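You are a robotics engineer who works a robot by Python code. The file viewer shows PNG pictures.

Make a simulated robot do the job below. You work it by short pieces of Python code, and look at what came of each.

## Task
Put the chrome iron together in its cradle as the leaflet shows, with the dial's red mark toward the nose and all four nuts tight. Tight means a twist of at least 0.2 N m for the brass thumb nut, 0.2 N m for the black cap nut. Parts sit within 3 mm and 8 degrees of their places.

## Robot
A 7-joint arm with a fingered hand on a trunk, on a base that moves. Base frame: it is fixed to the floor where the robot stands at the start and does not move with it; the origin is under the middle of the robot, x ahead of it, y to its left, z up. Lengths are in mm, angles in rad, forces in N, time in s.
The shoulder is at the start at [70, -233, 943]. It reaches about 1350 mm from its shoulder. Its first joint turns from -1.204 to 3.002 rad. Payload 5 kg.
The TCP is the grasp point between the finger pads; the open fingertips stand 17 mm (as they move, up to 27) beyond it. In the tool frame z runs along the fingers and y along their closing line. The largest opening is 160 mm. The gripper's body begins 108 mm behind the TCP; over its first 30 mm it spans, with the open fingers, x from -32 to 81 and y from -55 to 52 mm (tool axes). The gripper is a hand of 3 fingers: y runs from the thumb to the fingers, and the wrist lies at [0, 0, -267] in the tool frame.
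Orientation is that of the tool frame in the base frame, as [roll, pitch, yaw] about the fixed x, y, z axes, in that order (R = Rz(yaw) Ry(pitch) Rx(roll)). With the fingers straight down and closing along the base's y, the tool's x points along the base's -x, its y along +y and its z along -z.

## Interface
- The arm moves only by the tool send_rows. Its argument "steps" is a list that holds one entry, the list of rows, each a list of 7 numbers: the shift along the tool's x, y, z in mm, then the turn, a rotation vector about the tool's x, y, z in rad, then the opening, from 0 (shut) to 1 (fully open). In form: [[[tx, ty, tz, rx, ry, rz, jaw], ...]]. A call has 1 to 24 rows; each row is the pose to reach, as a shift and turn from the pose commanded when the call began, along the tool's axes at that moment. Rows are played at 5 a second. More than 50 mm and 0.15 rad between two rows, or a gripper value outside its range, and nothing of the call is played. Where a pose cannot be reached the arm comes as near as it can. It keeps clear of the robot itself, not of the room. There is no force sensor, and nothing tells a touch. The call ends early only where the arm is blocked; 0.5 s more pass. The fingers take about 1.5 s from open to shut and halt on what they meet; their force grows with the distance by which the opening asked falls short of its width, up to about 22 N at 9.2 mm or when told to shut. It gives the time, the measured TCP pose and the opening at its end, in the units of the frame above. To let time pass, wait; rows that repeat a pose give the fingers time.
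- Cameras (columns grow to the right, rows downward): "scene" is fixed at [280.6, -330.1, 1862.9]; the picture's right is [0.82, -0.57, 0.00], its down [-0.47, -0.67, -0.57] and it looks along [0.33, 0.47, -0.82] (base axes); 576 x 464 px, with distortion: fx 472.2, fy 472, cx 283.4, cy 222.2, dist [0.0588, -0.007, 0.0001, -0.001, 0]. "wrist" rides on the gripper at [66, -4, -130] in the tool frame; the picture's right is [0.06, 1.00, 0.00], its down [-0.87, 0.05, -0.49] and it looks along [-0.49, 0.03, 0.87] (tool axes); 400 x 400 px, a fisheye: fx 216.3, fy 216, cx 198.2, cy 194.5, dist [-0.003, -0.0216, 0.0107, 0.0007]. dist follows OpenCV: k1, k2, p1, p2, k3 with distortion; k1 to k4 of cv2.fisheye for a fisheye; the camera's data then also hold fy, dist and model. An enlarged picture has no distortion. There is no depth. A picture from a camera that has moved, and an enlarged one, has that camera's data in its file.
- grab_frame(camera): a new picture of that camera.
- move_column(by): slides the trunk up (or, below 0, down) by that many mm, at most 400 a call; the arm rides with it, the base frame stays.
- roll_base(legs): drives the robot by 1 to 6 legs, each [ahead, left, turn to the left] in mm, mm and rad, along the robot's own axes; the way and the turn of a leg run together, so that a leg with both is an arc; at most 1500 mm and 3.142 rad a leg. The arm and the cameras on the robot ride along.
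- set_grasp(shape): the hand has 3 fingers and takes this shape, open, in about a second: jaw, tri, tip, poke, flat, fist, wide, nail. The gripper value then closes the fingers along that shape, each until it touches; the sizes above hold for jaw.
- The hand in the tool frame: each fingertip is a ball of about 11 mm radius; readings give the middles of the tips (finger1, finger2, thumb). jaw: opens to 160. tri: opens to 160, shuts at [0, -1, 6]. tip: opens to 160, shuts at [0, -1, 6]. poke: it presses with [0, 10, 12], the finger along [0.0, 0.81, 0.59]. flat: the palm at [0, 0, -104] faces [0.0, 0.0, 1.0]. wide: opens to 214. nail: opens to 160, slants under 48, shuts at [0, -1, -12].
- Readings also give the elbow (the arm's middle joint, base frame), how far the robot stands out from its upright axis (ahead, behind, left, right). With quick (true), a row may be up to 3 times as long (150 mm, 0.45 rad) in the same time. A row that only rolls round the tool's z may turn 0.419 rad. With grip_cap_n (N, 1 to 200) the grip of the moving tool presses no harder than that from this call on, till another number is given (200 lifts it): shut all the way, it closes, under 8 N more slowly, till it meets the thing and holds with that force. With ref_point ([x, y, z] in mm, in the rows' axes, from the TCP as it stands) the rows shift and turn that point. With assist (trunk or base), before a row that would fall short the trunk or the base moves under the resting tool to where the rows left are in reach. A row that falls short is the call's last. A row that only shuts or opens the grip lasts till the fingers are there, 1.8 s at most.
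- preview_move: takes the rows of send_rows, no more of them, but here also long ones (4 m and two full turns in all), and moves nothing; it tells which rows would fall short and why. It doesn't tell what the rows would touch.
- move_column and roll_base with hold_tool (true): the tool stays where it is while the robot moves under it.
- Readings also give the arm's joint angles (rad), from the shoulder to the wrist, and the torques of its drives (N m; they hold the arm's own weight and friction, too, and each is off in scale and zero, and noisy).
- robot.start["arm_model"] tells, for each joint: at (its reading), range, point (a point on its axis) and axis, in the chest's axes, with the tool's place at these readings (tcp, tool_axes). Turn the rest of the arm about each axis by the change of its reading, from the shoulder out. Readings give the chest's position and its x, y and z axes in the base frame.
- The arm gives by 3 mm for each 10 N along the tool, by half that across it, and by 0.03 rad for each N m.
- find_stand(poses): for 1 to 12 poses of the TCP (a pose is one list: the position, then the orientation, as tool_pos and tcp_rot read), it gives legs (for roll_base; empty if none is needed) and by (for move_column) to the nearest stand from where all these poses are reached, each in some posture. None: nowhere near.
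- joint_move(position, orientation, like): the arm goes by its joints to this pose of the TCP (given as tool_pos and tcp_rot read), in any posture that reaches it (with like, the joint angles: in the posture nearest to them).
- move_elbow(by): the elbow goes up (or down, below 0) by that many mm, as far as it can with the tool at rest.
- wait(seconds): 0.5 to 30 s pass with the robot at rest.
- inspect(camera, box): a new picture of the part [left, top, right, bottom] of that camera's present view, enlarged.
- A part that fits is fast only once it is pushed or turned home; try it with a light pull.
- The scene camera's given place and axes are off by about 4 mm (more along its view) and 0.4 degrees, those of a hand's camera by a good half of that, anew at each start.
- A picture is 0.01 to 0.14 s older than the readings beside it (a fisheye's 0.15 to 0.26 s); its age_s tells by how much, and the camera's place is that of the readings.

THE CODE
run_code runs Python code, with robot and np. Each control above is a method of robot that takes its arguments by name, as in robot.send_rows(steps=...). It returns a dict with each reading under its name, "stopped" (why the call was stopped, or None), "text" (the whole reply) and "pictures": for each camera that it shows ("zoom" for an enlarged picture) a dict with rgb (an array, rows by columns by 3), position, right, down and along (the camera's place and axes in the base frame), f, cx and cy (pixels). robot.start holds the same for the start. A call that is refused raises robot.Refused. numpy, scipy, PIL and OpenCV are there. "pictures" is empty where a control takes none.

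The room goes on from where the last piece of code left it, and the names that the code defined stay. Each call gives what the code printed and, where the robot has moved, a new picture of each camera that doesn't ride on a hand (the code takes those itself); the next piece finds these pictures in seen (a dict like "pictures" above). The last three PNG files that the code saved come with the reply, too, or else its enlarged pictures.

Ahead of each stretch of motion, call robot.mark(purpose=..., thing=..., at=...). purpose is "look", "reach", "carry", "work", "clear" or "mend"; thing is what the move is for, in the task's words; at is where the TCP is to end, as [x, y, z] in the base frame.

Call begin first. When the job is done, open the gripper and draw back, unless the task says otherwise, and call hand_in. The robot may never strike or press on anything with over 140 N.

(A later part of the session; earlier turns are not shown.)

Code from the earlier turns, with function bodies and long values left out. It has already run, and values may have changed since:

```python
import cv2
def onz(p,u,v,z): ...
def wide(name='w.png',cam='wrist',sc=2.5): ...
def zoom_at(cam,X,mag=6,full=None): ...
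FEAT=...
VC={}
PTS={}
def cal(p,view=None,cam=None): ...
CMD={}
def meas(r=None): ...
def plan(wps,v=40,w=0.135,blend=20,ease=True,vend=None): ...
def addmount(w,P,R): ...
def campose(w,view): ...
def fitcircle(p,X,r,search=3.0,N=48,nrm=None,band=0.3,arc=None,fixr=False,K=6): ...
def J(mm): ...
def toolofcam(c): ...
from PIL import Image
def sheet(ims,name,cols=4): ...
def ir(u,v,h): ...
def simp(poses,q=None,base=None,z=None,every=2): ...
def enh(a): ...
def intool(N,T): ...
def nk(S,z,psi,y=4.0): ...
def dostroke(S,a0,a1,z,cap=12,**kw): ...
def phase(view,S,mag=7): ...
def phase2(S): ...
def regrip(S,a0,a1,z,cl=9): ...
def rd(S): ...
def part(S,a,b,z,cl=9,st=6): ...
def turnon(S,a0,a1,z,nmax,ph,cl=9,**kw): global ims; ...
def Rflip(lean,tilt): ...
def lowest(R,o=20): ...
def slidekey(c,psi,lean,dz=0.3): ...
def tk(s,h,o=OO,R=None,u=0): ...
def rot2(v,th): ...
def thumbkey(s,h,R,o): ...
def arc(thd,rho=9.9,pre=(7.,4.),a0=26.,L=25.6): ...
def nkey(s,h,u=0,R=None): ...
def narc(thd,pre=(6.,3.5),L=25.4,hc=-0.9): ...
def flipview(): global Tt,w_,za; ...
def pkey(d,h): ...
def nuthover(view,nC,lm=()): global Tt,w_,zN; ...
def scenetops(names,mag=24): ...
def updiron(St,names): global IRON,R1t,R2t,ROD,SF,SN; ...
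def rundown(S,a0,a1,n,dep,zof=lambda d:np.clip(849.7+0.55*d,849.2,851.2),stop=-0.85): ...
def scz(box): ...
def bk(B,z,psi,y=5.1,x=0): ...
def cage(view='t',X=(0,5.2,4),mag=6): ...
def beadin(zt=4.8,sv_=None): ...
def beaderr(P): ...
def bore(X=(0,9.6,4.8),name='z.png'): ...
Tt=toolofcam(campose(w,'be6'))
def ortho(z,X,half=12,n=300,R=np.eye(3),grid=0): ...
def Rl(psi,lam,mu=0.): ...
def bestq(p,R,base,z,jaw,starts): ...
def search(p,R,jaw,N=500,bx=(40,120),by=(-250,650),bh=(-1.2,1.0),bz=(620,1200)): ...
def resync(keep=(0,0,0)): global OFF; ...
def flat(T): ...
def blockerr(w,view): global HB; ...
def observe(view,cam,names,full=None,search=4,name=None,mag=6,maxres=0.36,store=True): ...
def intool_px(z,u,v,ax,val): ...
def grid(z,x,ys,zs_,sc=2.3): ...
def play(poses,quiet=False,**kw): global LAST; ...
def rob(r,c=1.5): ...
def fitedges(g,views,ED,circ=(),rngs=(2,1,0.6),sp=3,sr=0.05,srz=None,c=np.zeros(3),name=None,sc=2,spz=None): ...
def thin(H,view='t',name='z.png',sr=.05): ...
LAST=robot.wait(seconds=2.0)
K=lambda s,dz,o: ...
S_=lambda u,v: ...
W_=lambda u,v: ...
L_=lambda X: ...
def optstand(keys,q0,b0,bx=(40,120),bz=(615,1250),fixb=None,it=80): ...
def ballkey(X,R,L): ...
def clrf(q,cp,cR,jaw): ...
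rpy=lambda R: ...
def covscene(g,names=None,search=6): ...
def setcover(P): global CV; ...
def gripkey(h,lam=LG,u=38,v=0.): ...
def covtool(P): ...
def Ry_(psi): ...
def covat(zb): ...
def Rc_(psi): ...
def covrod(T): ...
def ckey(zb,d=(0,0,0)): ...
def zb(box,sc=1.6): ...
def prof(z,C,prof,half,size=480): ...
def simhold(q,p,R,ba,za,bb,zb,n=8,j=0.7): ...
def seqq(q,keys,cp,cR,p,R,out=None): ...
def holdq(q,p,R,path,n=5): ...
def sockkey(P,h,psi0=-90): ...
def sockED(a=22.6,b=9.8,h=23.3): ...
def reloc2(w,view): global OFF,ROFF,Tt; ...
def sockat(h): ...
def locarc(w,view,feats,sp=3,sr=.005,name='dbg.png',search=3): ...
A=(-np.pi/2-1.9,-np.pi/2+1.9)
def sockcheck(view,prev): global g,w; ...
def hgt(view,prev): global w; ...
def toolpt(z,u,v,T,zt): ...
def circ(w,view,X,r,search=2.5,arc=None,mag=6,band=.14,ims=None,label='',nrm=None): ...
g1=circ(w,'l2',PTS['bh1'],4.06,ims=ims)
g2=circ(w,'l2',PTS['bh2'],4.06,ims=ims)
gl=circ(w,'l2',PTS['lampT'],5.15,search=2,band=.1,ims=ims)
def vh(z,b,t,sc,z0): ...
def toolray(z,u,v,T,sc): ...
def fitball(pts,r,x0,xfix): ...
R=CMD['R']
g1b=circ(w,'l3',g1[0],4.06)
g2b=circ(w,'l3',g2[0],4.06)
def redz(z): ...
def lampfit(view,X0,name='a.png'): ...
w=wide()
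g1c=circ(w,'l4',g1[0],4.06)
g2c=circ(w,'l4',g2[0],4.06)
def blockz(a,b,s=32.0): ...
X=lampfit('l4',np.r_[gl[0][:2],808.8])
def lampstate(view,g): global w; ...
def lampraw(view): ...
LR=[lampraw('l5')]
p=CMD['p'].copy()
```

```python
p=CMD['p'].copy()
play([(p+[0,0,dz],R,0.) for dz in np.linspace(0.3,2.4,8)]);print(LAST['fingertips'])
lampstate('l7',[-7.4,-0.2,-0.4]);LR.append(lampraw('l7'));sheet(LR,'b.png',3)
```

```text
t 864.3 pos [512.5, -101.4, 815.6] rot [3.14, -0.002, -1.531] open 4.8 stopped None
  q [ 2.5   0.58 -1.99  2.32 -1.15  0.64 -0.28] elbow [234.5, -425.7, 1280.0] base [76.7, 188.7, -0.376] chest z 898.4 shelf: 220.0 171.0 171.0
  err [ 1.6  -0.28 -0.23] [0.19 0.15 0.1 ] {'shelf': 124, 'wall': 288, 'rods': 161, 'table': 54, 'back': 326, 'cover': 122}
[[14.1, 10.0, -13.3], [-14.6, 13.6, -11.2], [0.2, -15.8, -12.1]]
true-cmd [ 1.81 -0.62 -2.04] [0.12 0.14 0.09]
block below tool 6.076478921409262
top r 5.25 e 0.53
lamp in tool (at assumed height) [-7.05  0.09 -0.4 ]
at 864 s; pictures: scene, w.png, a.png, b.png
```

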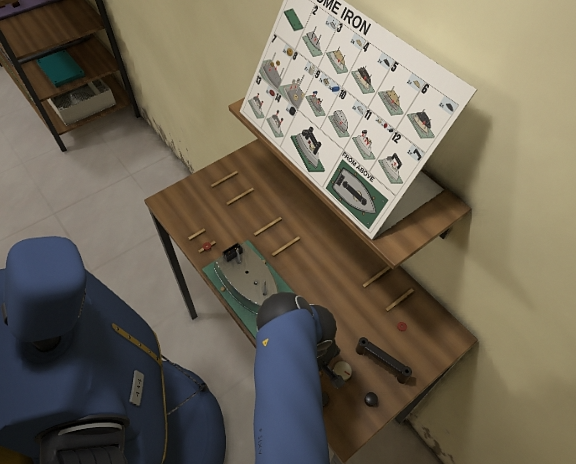

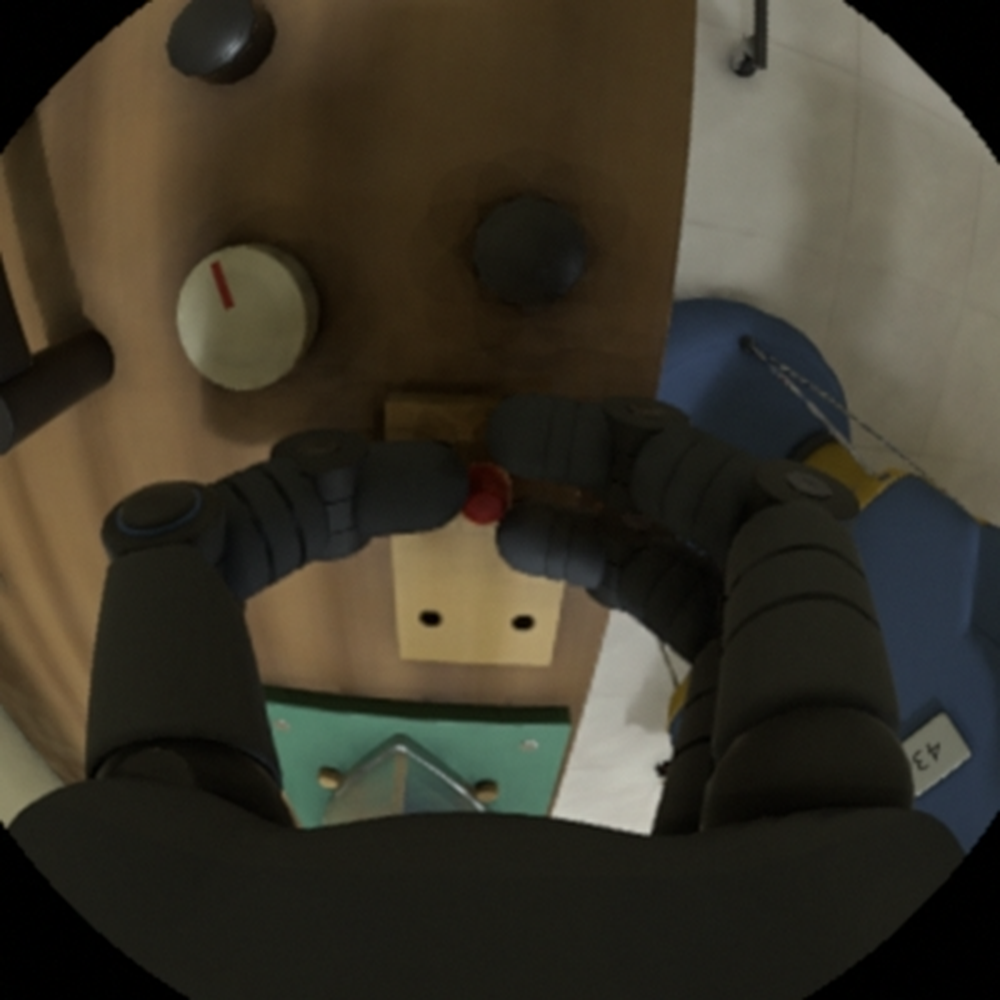

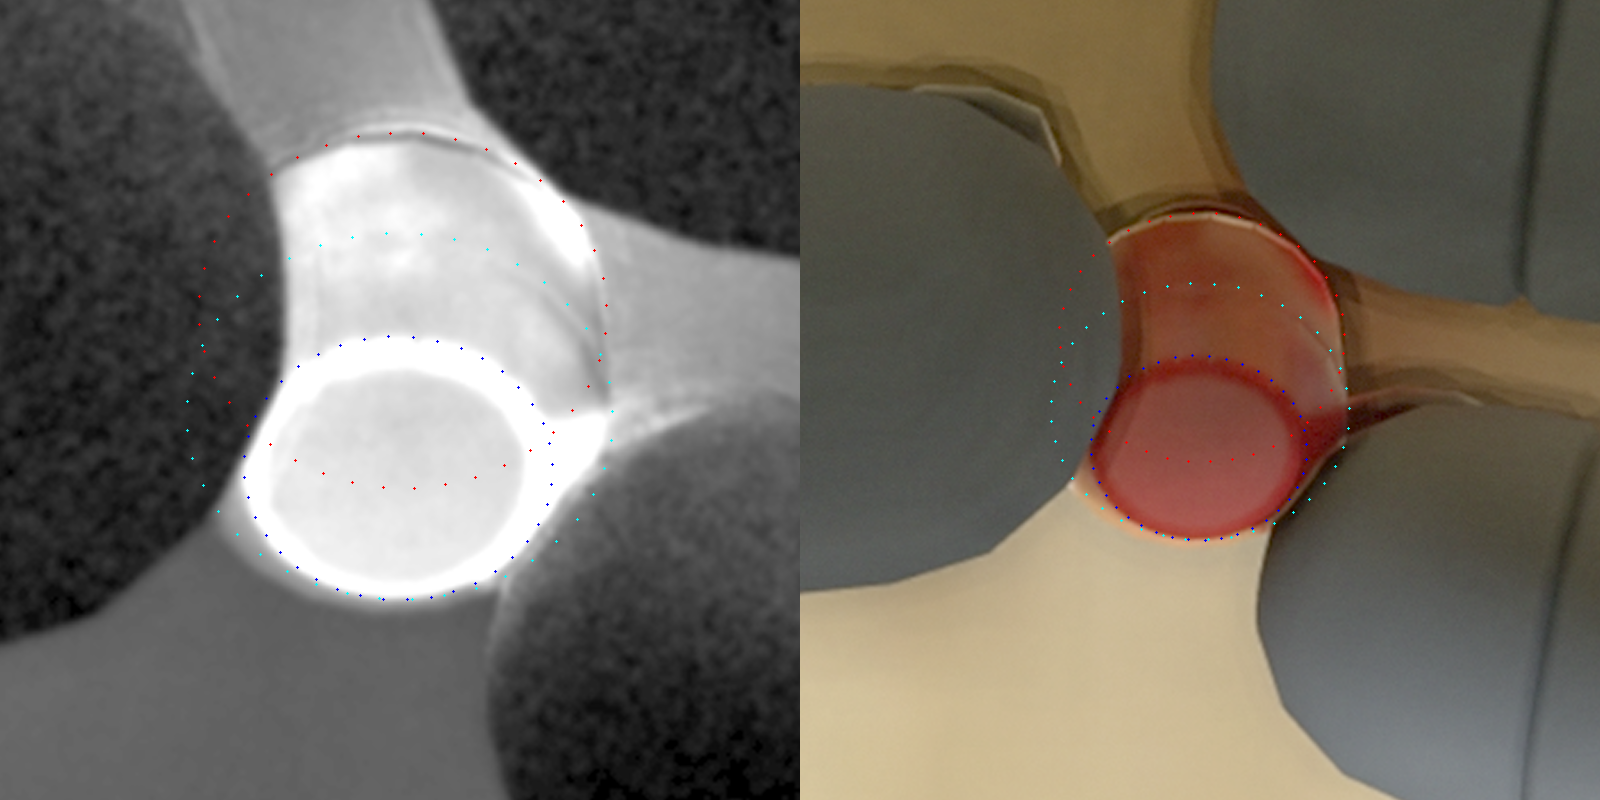

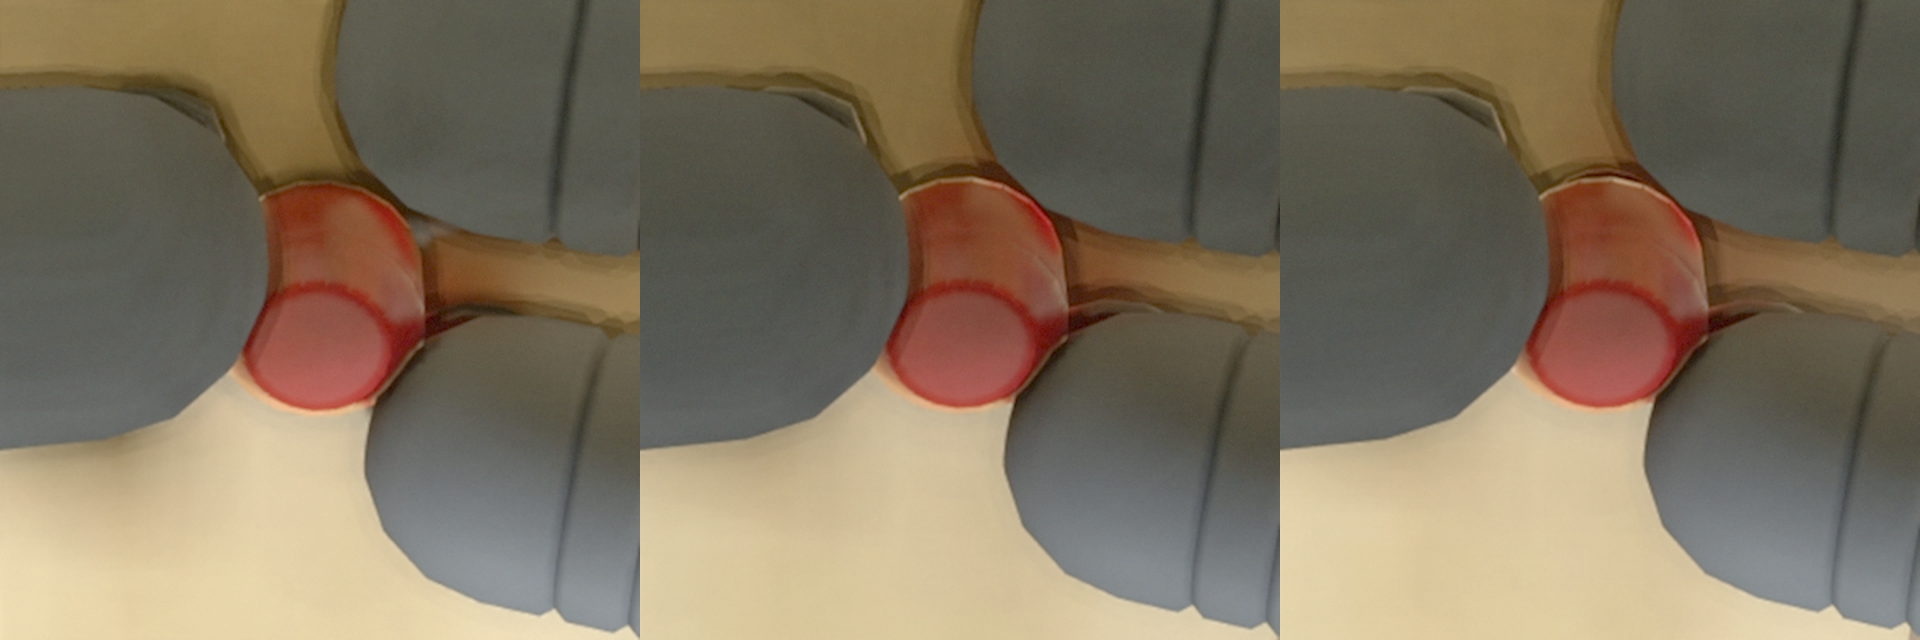

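```python
p=CMD['p'].copy()
play([(p+[0,0,dz],R,0.) for dz in [2,5,10,17,24,29,31,31]]);print(LAST['fingertips'])
lampstate('l8',[-7.4,-0.2,-0.4]);LR.append(lampraw('l8'));sheet(LR[-2:],'b.png',3)
```

```text
t 866.3 pos [512.4, -102.1, 847.3] rot [3.14, -0.002, -1.531] open 4.8 stopped None
  q [ 2.54  0.58 -1.98  2.29 -1.17  0.7  -0.31] elbow [217.6, -418.8, 1292.3] base [76.7, 188.7, -0.376] chest z 898.7 shelf: 228.0 166.0 166.0
  err [ 1.5  -0.98  0.47] [0.19 0.15 0.1 ] {'shelf': 120, 'wall': 287, 'rods': 171, 'table': 86, 'back': 321, 'cover': 129}
[[14.1, 10.0, -13.3], [-14.6, 13.6, -11.2], [0.2, -15.8, -12.1]]
true-cmd [ 1.21 -0.6  -1.03] [0.12 0.18 0.02]
block below tool 37.15337901939938
top r 5.14 e 1.26
lamp in tool (at assumed height) [-7.13  0.26 -0.4 ]
at 866 s; pictures: scene, w.png, a.png, b.png
```

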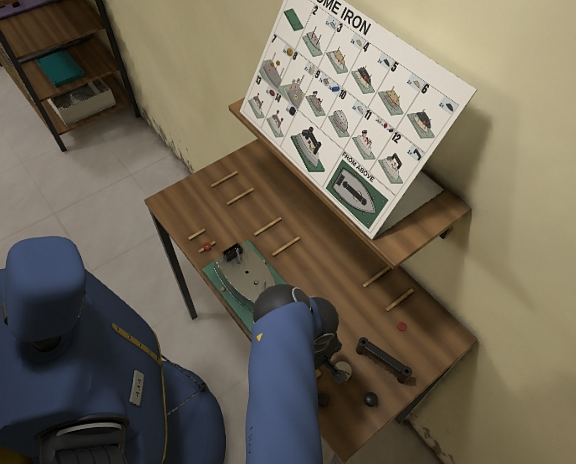

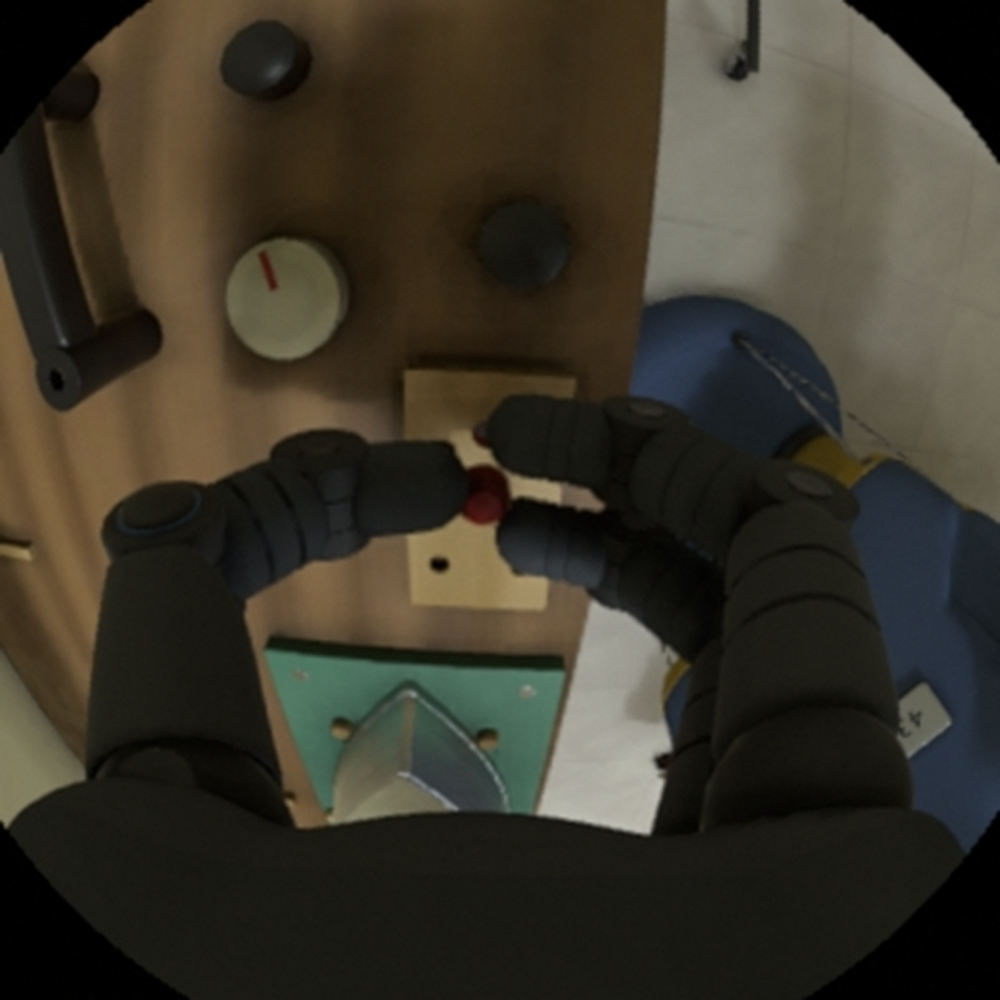

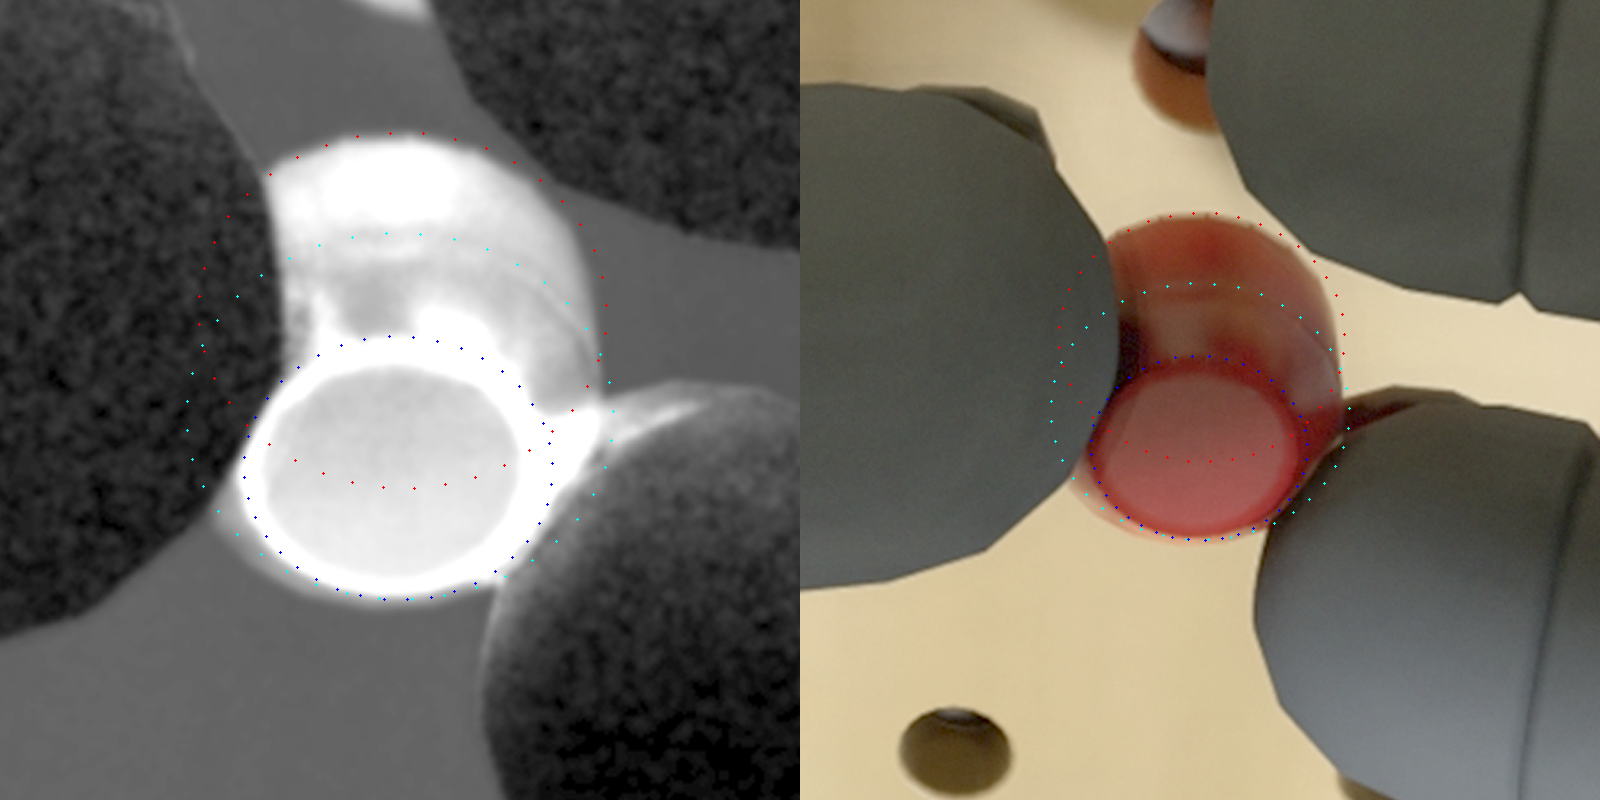

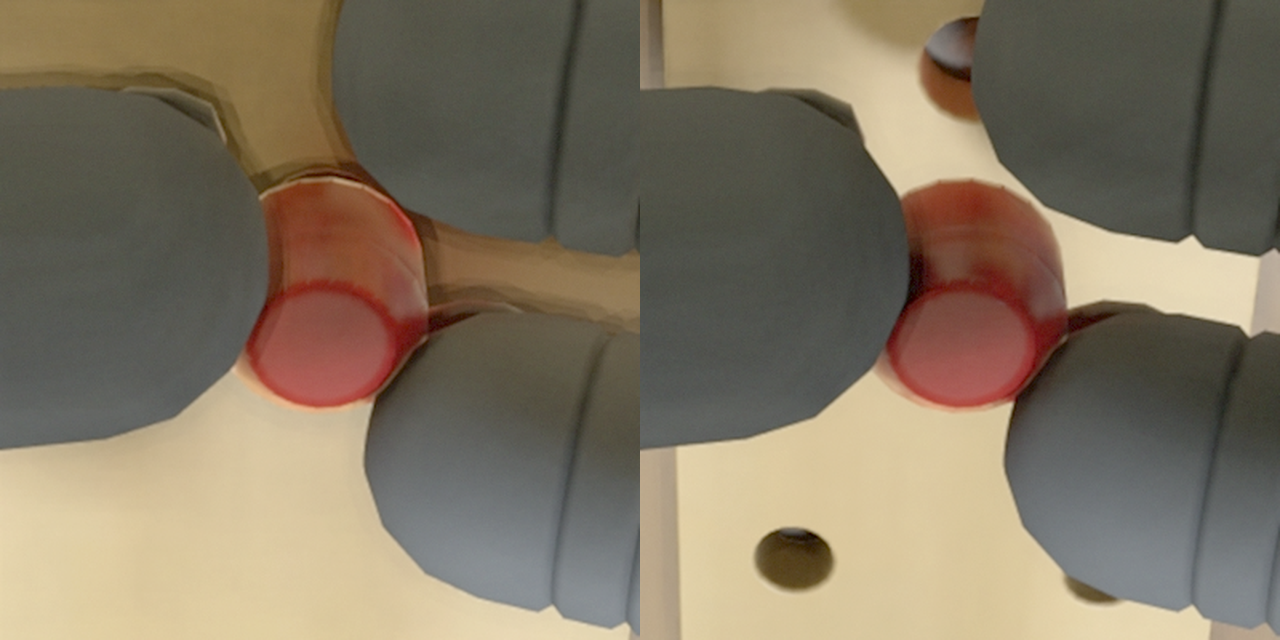

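```python
HL=np.array([-7.1,0.1,-0.4]);Rg=CMD['R'].copy();OFF=np.array([1.6,-1.6,-0.8])
tgt=PTS['cv4']+[0,0,35]-Rg@HL+Rg@[0,6,0]-OFF
p=CMD['p'].copy()
ps=plan([([514,-60,900],None,None,20),([518,10,942],None,None,25),([tgt[0],tgt[1]-28,945],None,None,25),([tgt[0],tgt[1],930],None,None,16),(tgt,None,None,12)])
simp(ps,every=0)
for p_,R_,j in ps: print((p_+OFF).round(),end='')
play(ps+[ps[-1]]*2)
w=wide();addmount(w,*meas());VC['l9']=np.zeros(6)
locarc(w,'l9',dict(R1=A,R2=None,cv5=None,cv4=None,wash2=None),search=4)
X=lampfit('l9',Tt[0]+Tt[1]@HL);print('lamp in tool',Tt[1].T@(X-Tt[0]))
```

```text
worst {'shelf': 97, 'wall': 278, 'rods': 43, 'table': 93, 'back': 322, 'cover': 73, 'm': 23}
[513. -97. 854.][514. -85. 869.][515. -73. 885.][516. -59. 900.][517. -39. 913.][518. -18. 925.][519.   3. 938.][520.  27. 942.][521.  51. 942.][522.  76. 943.][522. 100. 943.][523. 124. 944.][523. 142. 939.][523. 156. 932.][523. 161. 922.][523. 161. 910.][523. 161. 898.][523. 161. 892.]t 870.4 pos [522.9, 162.2, 893.8] rot [3.14, -0.002, -1.531] open 4.5 stopped None
  q [ 2.52  0.18 -1.68  2.13 -1.05  0.8   0.12] elbow [338.0, -233.8, 1350.7] base [76.7, 188.7, -0.376] chest z 899.1 shelf: 227.0 144.0 143.0
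  err [ 1.11 -0.14  0.82] [0.19 0.15 0.1 ] {'shelf': 98, 'wall': 264, 'rods': 54, 'table': 134, 'back': 361, 'cover': 77}
loc ['R1', 'R2', 'cv4', 'wash2'] res [ 0.3  0.5 12.   0.6] corr [-2.16  0.38  2.1 ] [-0.57 -0.55  0.13] sd [0.13 0.15 0.11]
true-cmd [-0.02 -0.83  2.59] [-0.46 -0.39  0.17]
top r 5.16 e 0.59
lamp in tool [-7.   -0.56 -0.39]
at 870 s; pictures: scene, w.png, dbg.png, a.png
```

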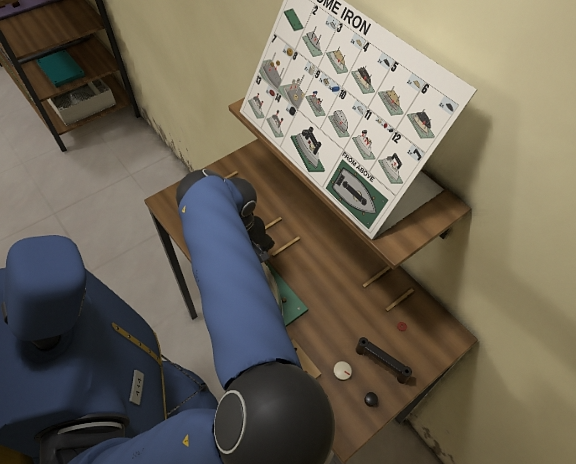

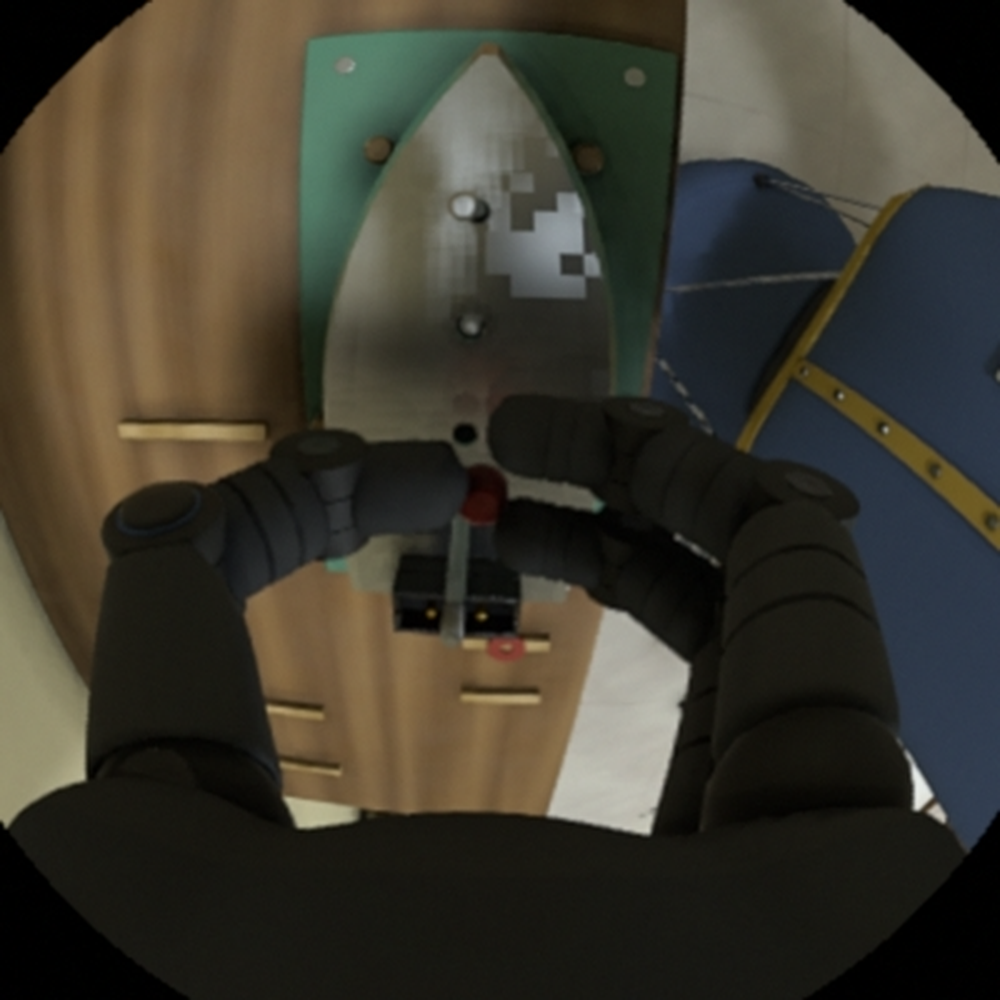

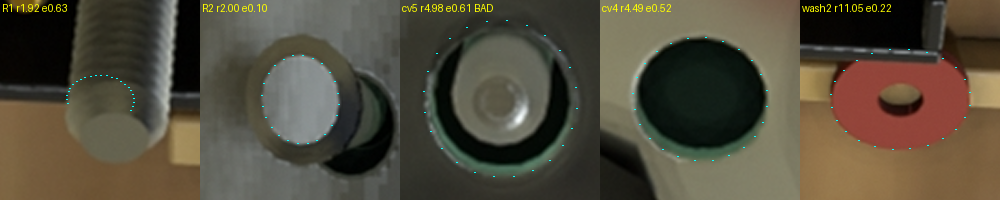

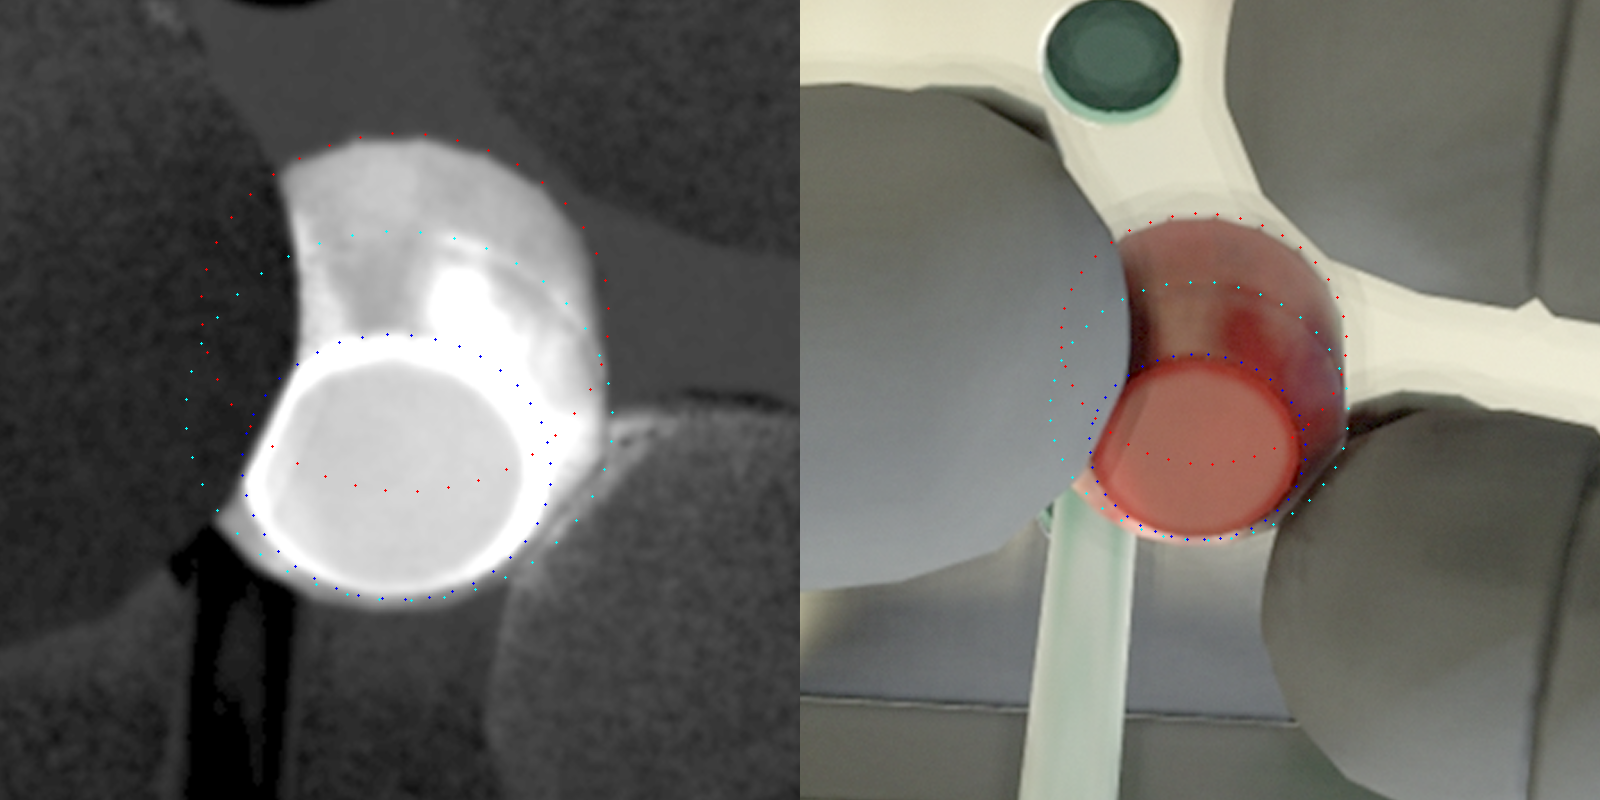

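```python
VC['l9']=np.zeros(6)
locarc(w,'l9',dict(R2=None,cv4=None,wash2=(0.1,3.0)),search=3,sp=1.5,sr=.003)
locarc(w,'l9',dict(R1=(0.,3.14),R2=None,wash2=(0.1,3.0)),search=1.0,sp=2,sr=.003)
ims=[];LM={}
for n,X,r in [('cv4n',PTS['cv4'],4.45),('shaft',ir(69.9,0,44.3),1.2),('spF',np.array([535.2,229.4,880.2]),1.05),('spN',np.array([517.3,228.9,880.2]),1.05)]:
    c=circ(w,'l9',X,r,search=2,ims=ims,label=n,band=.2 if r<2 else .14);print(n,c[0],c[0]-X,c[1]);LM[n]=c
sheet(ims,'a.png',4)
```

```text
loc ['R2', 'cv4', 'wash2'] res [0.6 2.4 1.4] corr [-0.8  -2.47 -7.66] [ 1.06 -0.12  0.15] sd [0.27 0.87 0.84]
true-cmd [ 0.34  0.02 -5.24] [1.17 0.04 0.19]
loc ['R2', 'wash2'] res [0. 0.] corr [-1.03 -0.51 -1.3 ] [-0.05 -0.01 -0.02] sd [0.29 0.68 0.64]
true-cmd [ 0.04 -0.53 -0.16] [0.05 0.16 0.02]
cv4n [528.46 169.33 857.55] [-0.56  1.27  0.  ] 4.4107472920579545
shaft [530.03 131.09 863.75] [-0.58 -0.    0.  ] 1.4806020898502221
spF [535.04 229.94 880.2 ] [-0.16  0.54  0.  ] 1.2001235444256078
spN [517.   229.24 880.2 ] [-0.3   0.34  0.  ] 1.1979091348160644
at 870 s; pictures: dbg.png, a.png
```

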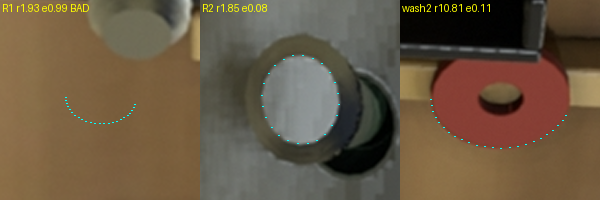

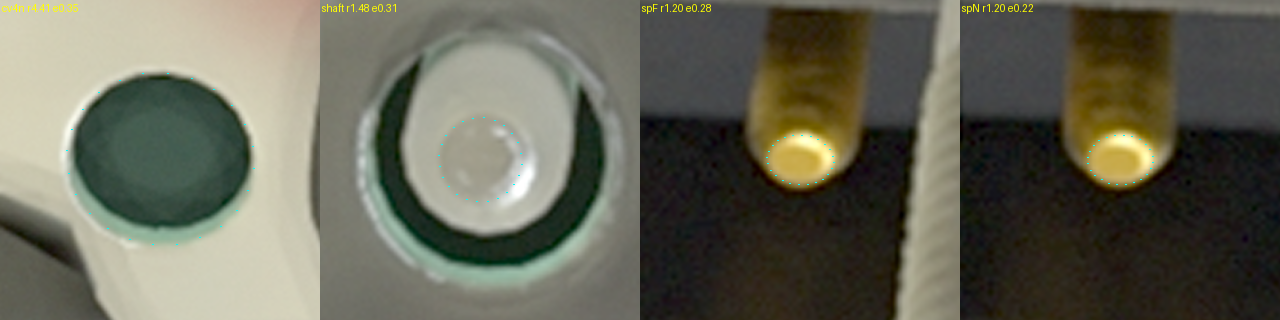

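```python
locarc(w,'l9',dict(R1=None,R2=None,wash2=(0.1,3.0)),search=1.0,sp=2,sr=.003)
for n,c in LM.items():
    z=cal(c[2],'l9');PTS[n]=onz(z,*c[3],c[0][2]);FEAT[n]=(PTS[n].copy(),c[1]);print(n,PTS[n])
X=lampfit('l9',Tt[0]+Tt[1]@HL);HL=Tt[1].T@(X-Tt[0])+[0,-0.1,0];print('lamp in tool',HL)
```

```text
loc ['R1', 'R2', 'wash2'] res [0.5 0.2 0.4] corr [-0.11 -0.57 -1.74] [-0.01  0.49 -0.27] sd [0.16 0.13 0.1 ]
true-cmd [ 0.13 -0.46 -0.5 ] [ 0.1   0.65 -0.23]
cv4n [528.28 169.22 857.55]
shaft [529.73 131.05 863.75]
spF [535.3  229.58 880.2 ]
spN [517.3 229.1 880.2]
top r 5.19 e 0.51
lamp in tool [-6.85 -0.85 -0.41]
at 870 s; pictures: dbg.png, a.png
```

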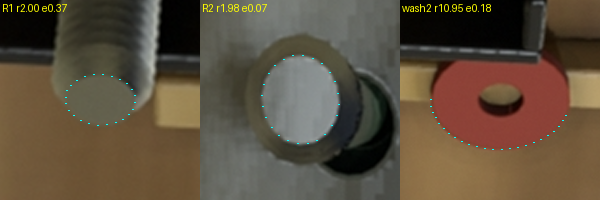

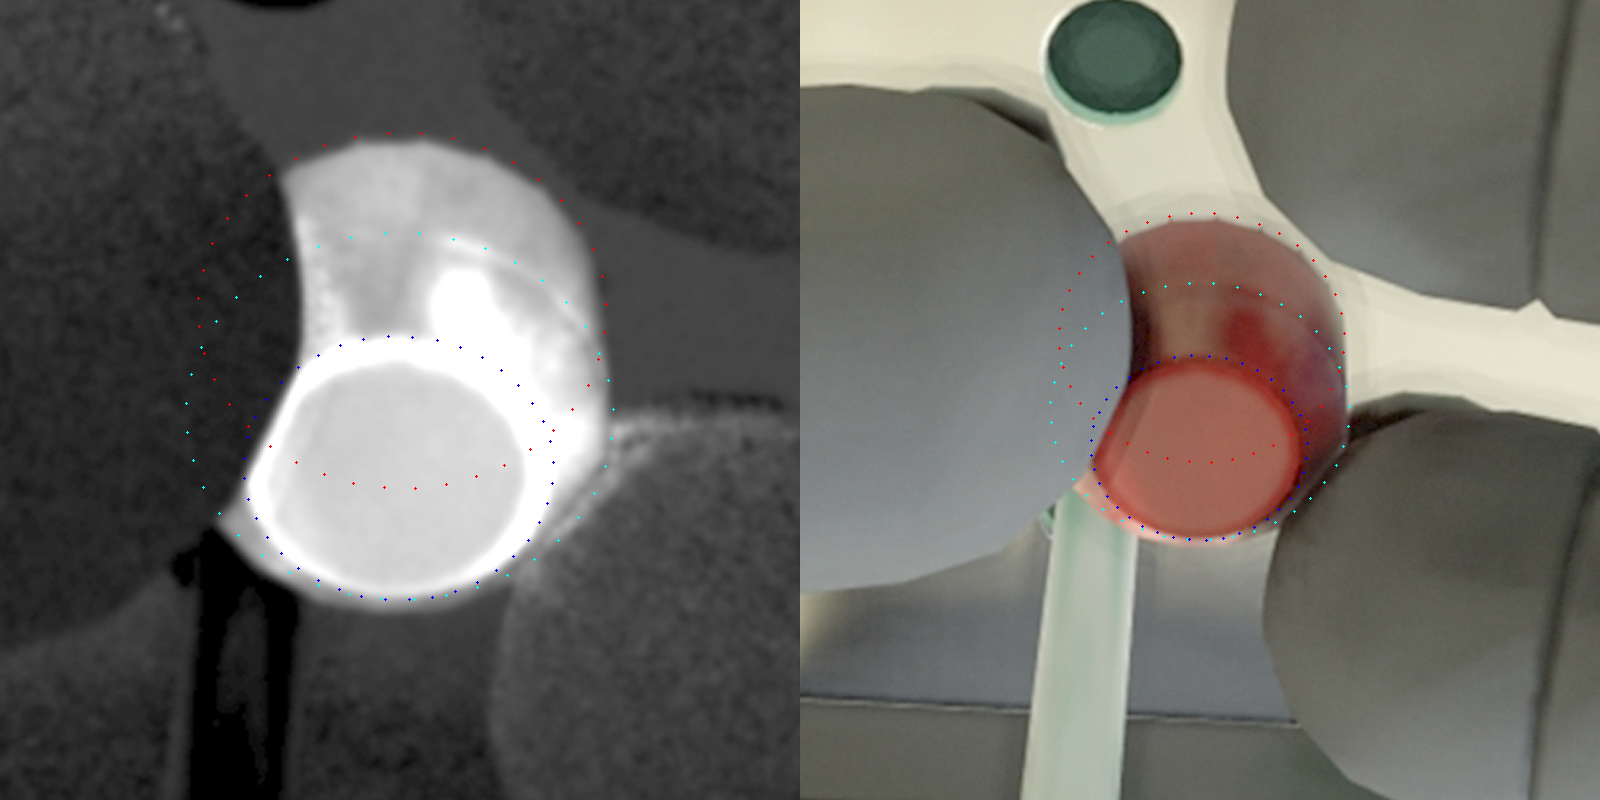

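```python
HL=np.array([-7.0,-0.8,-0.1]);R=CMD['R'].copy()
def lampcheck(view,prev):
    global w,HL
    w=wide();addmount(w,*meas());VC[view]=np.r_[0,0,0,VC[prev][3:]]
    locarc(w,view,dict(R2=None,shaft=None,spF=None,spN=None),search=2.5,sp=2,sr=.003)
    X=lampfit(view,Tt[0]+Tt[1]@HL);L=Tt[1].T@(X-Tt[0]);e=X-PTS['cv4n'];print('lamp in tool',L,'off hole',e);return e
p=CMD['p']+(PTS['cv4n']+[0,0,9.5]-(Tt[0]+Tt[1]@HL))+[-0.5,0,0]
ps=plan([(p+[0,0,8],R,None,8),(p,R,None,5)]);play(ps+[ps[-1]]*2)
e=lampcheck('l10','l9')
```

```text
t 871.9 pos [529.2, 161.7, 867.0] rot [3.14, -0.002, -1.531] open 4.5 stopped None
  q [ 2.48  0.17 -1.7   2.14 -1.03  0.75  0.14] elbow [355.5, -233.3, 1340.0] base [76.7, 188.7, -0.376] chest z 899.5 shelf: 210.0 137.0 137.0
  err [ 2.11 -0.96 -0.48] [0.19 0.15 0.1 ] {'shelf': 90, 'wall': 258, 'rods': 53, 'table': 108, 'back': 366, 'cover': 53}
loc ['R2', 'shaft', 'spF', 'spN'] res [0.1 0.2 0.2 0.1] corr [-0.22 -0.79 -0.74] [-0.03  0.21 -0.15] sd [0.11 0.31 0.23]
true-cmd [ 1.32 -1.29 -0.42] [ 0.11  0.31 -0.17]
top r 5.17 e 0.49
lamp in tool [-7.1  -0.67 -0.1 ] off hole [ 0.54 -0.73  9.58]
at 872 s; pictures: scene, w.png, dbg.png, a.png
```

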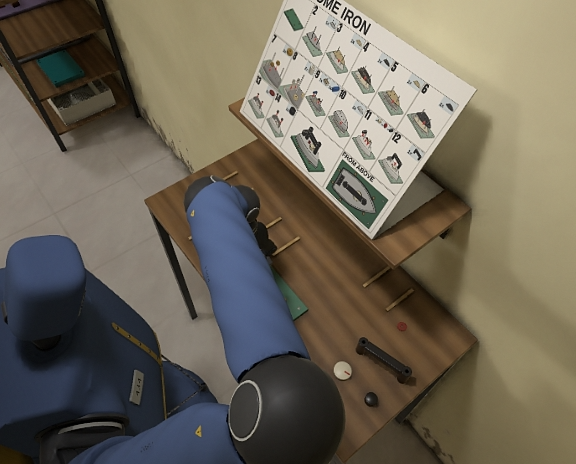

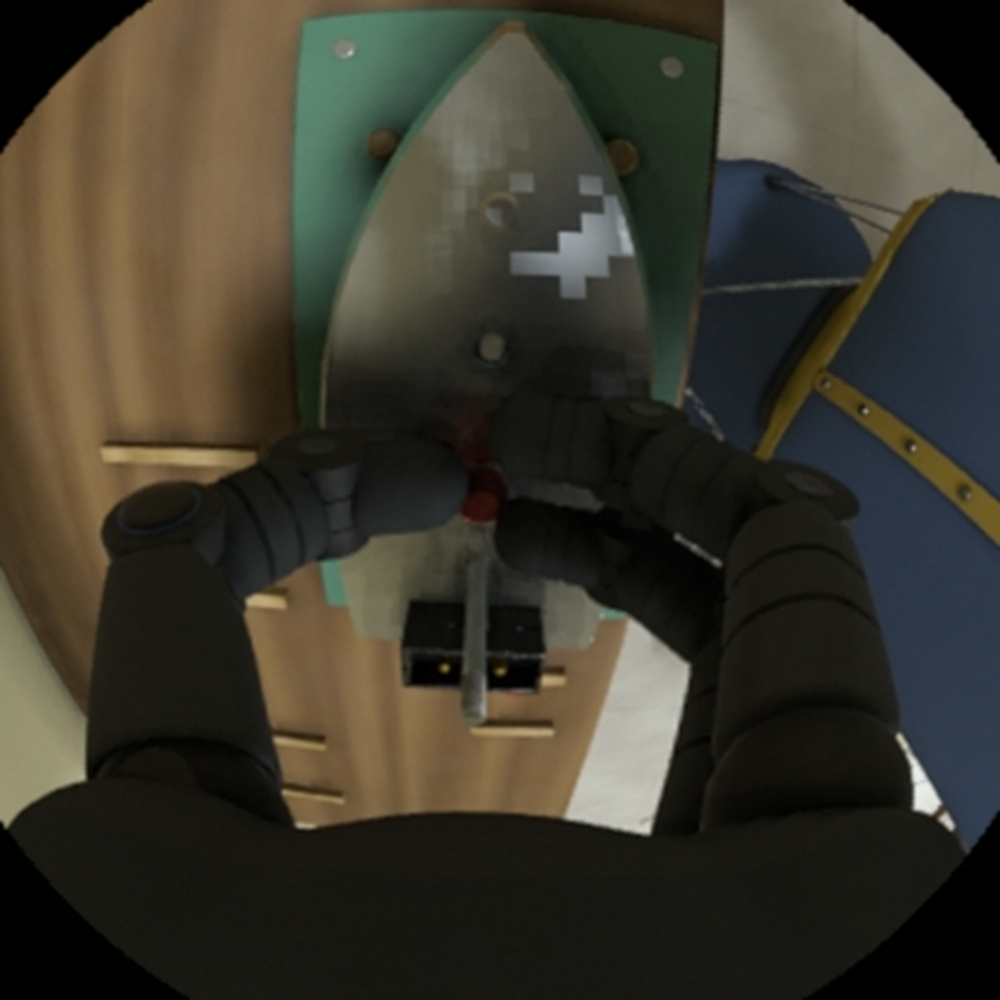

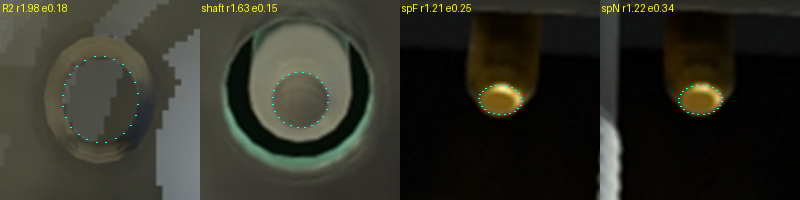

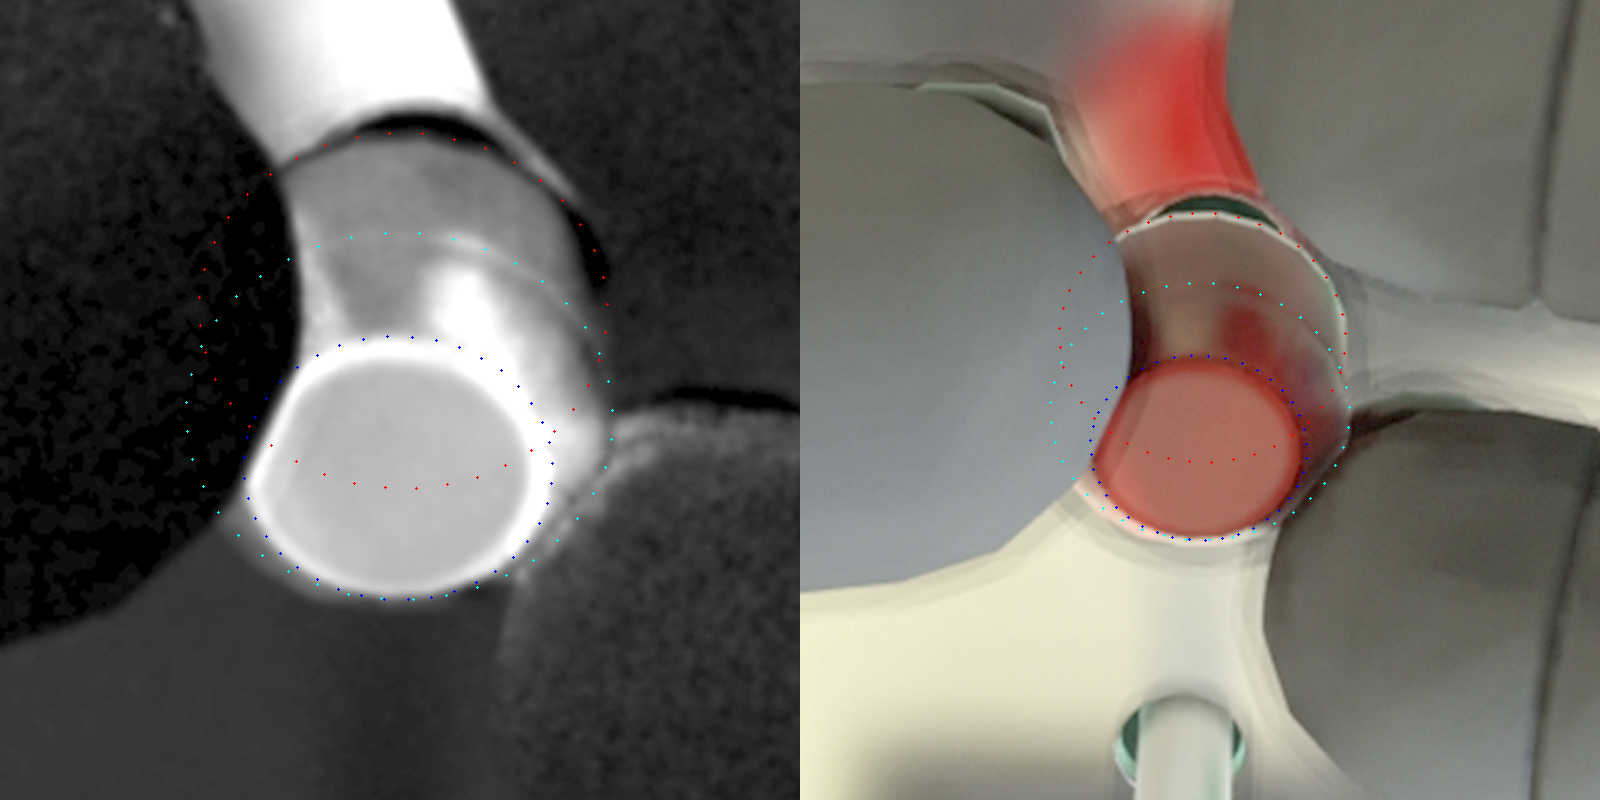

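```python
p=CMD['p']+[-0.2,0.6,0]
play([(p+[0,0,-dz],R,0.) for dz in [0.5,1.5,2.7,3.5,3.5]])
e=lampcheck('l11','l10')
```

```text
t 873.0 pos [528.8, 162.4, 865.3] rot [3.14, -0.002, -1.531] open 4.5 stopped None
  q [ 2.48  0.17 -1.71  2.15 -1.03  0.75  0.14] elbow [355.3, -231.5, 1336.6] base [76.7, 188.7, -0.376] chest z 899.5 shelf: 208.0 136.0 136.0
  err [ 1.91 -0.86  1.32] [0.19 0.15 0.1 ] {'shelf': 89, 'wall': 258, 'rods': 52, 'table': 104, 'back': 367, 'cover': 50}
loc ['R2', 'shaft', 'spF', 'spN'] res [0.  0.2 0.  0.2] corr [-1.2  -1.1   0.07] [-0.    0.15 -0.23] sd [0.11 0.31 0.23]
true-cmd [ 1.54 -1.14 -0.53] [ 0.09  0.34 -0.14]
top r 5.17 e 0.57
lamp in tool [-7.08 -0.68 -0.1 ] off hole [ 0.57 -0.    5.97]
at 873 s; pictures: scene, w.png, dbg.png, a.png
```

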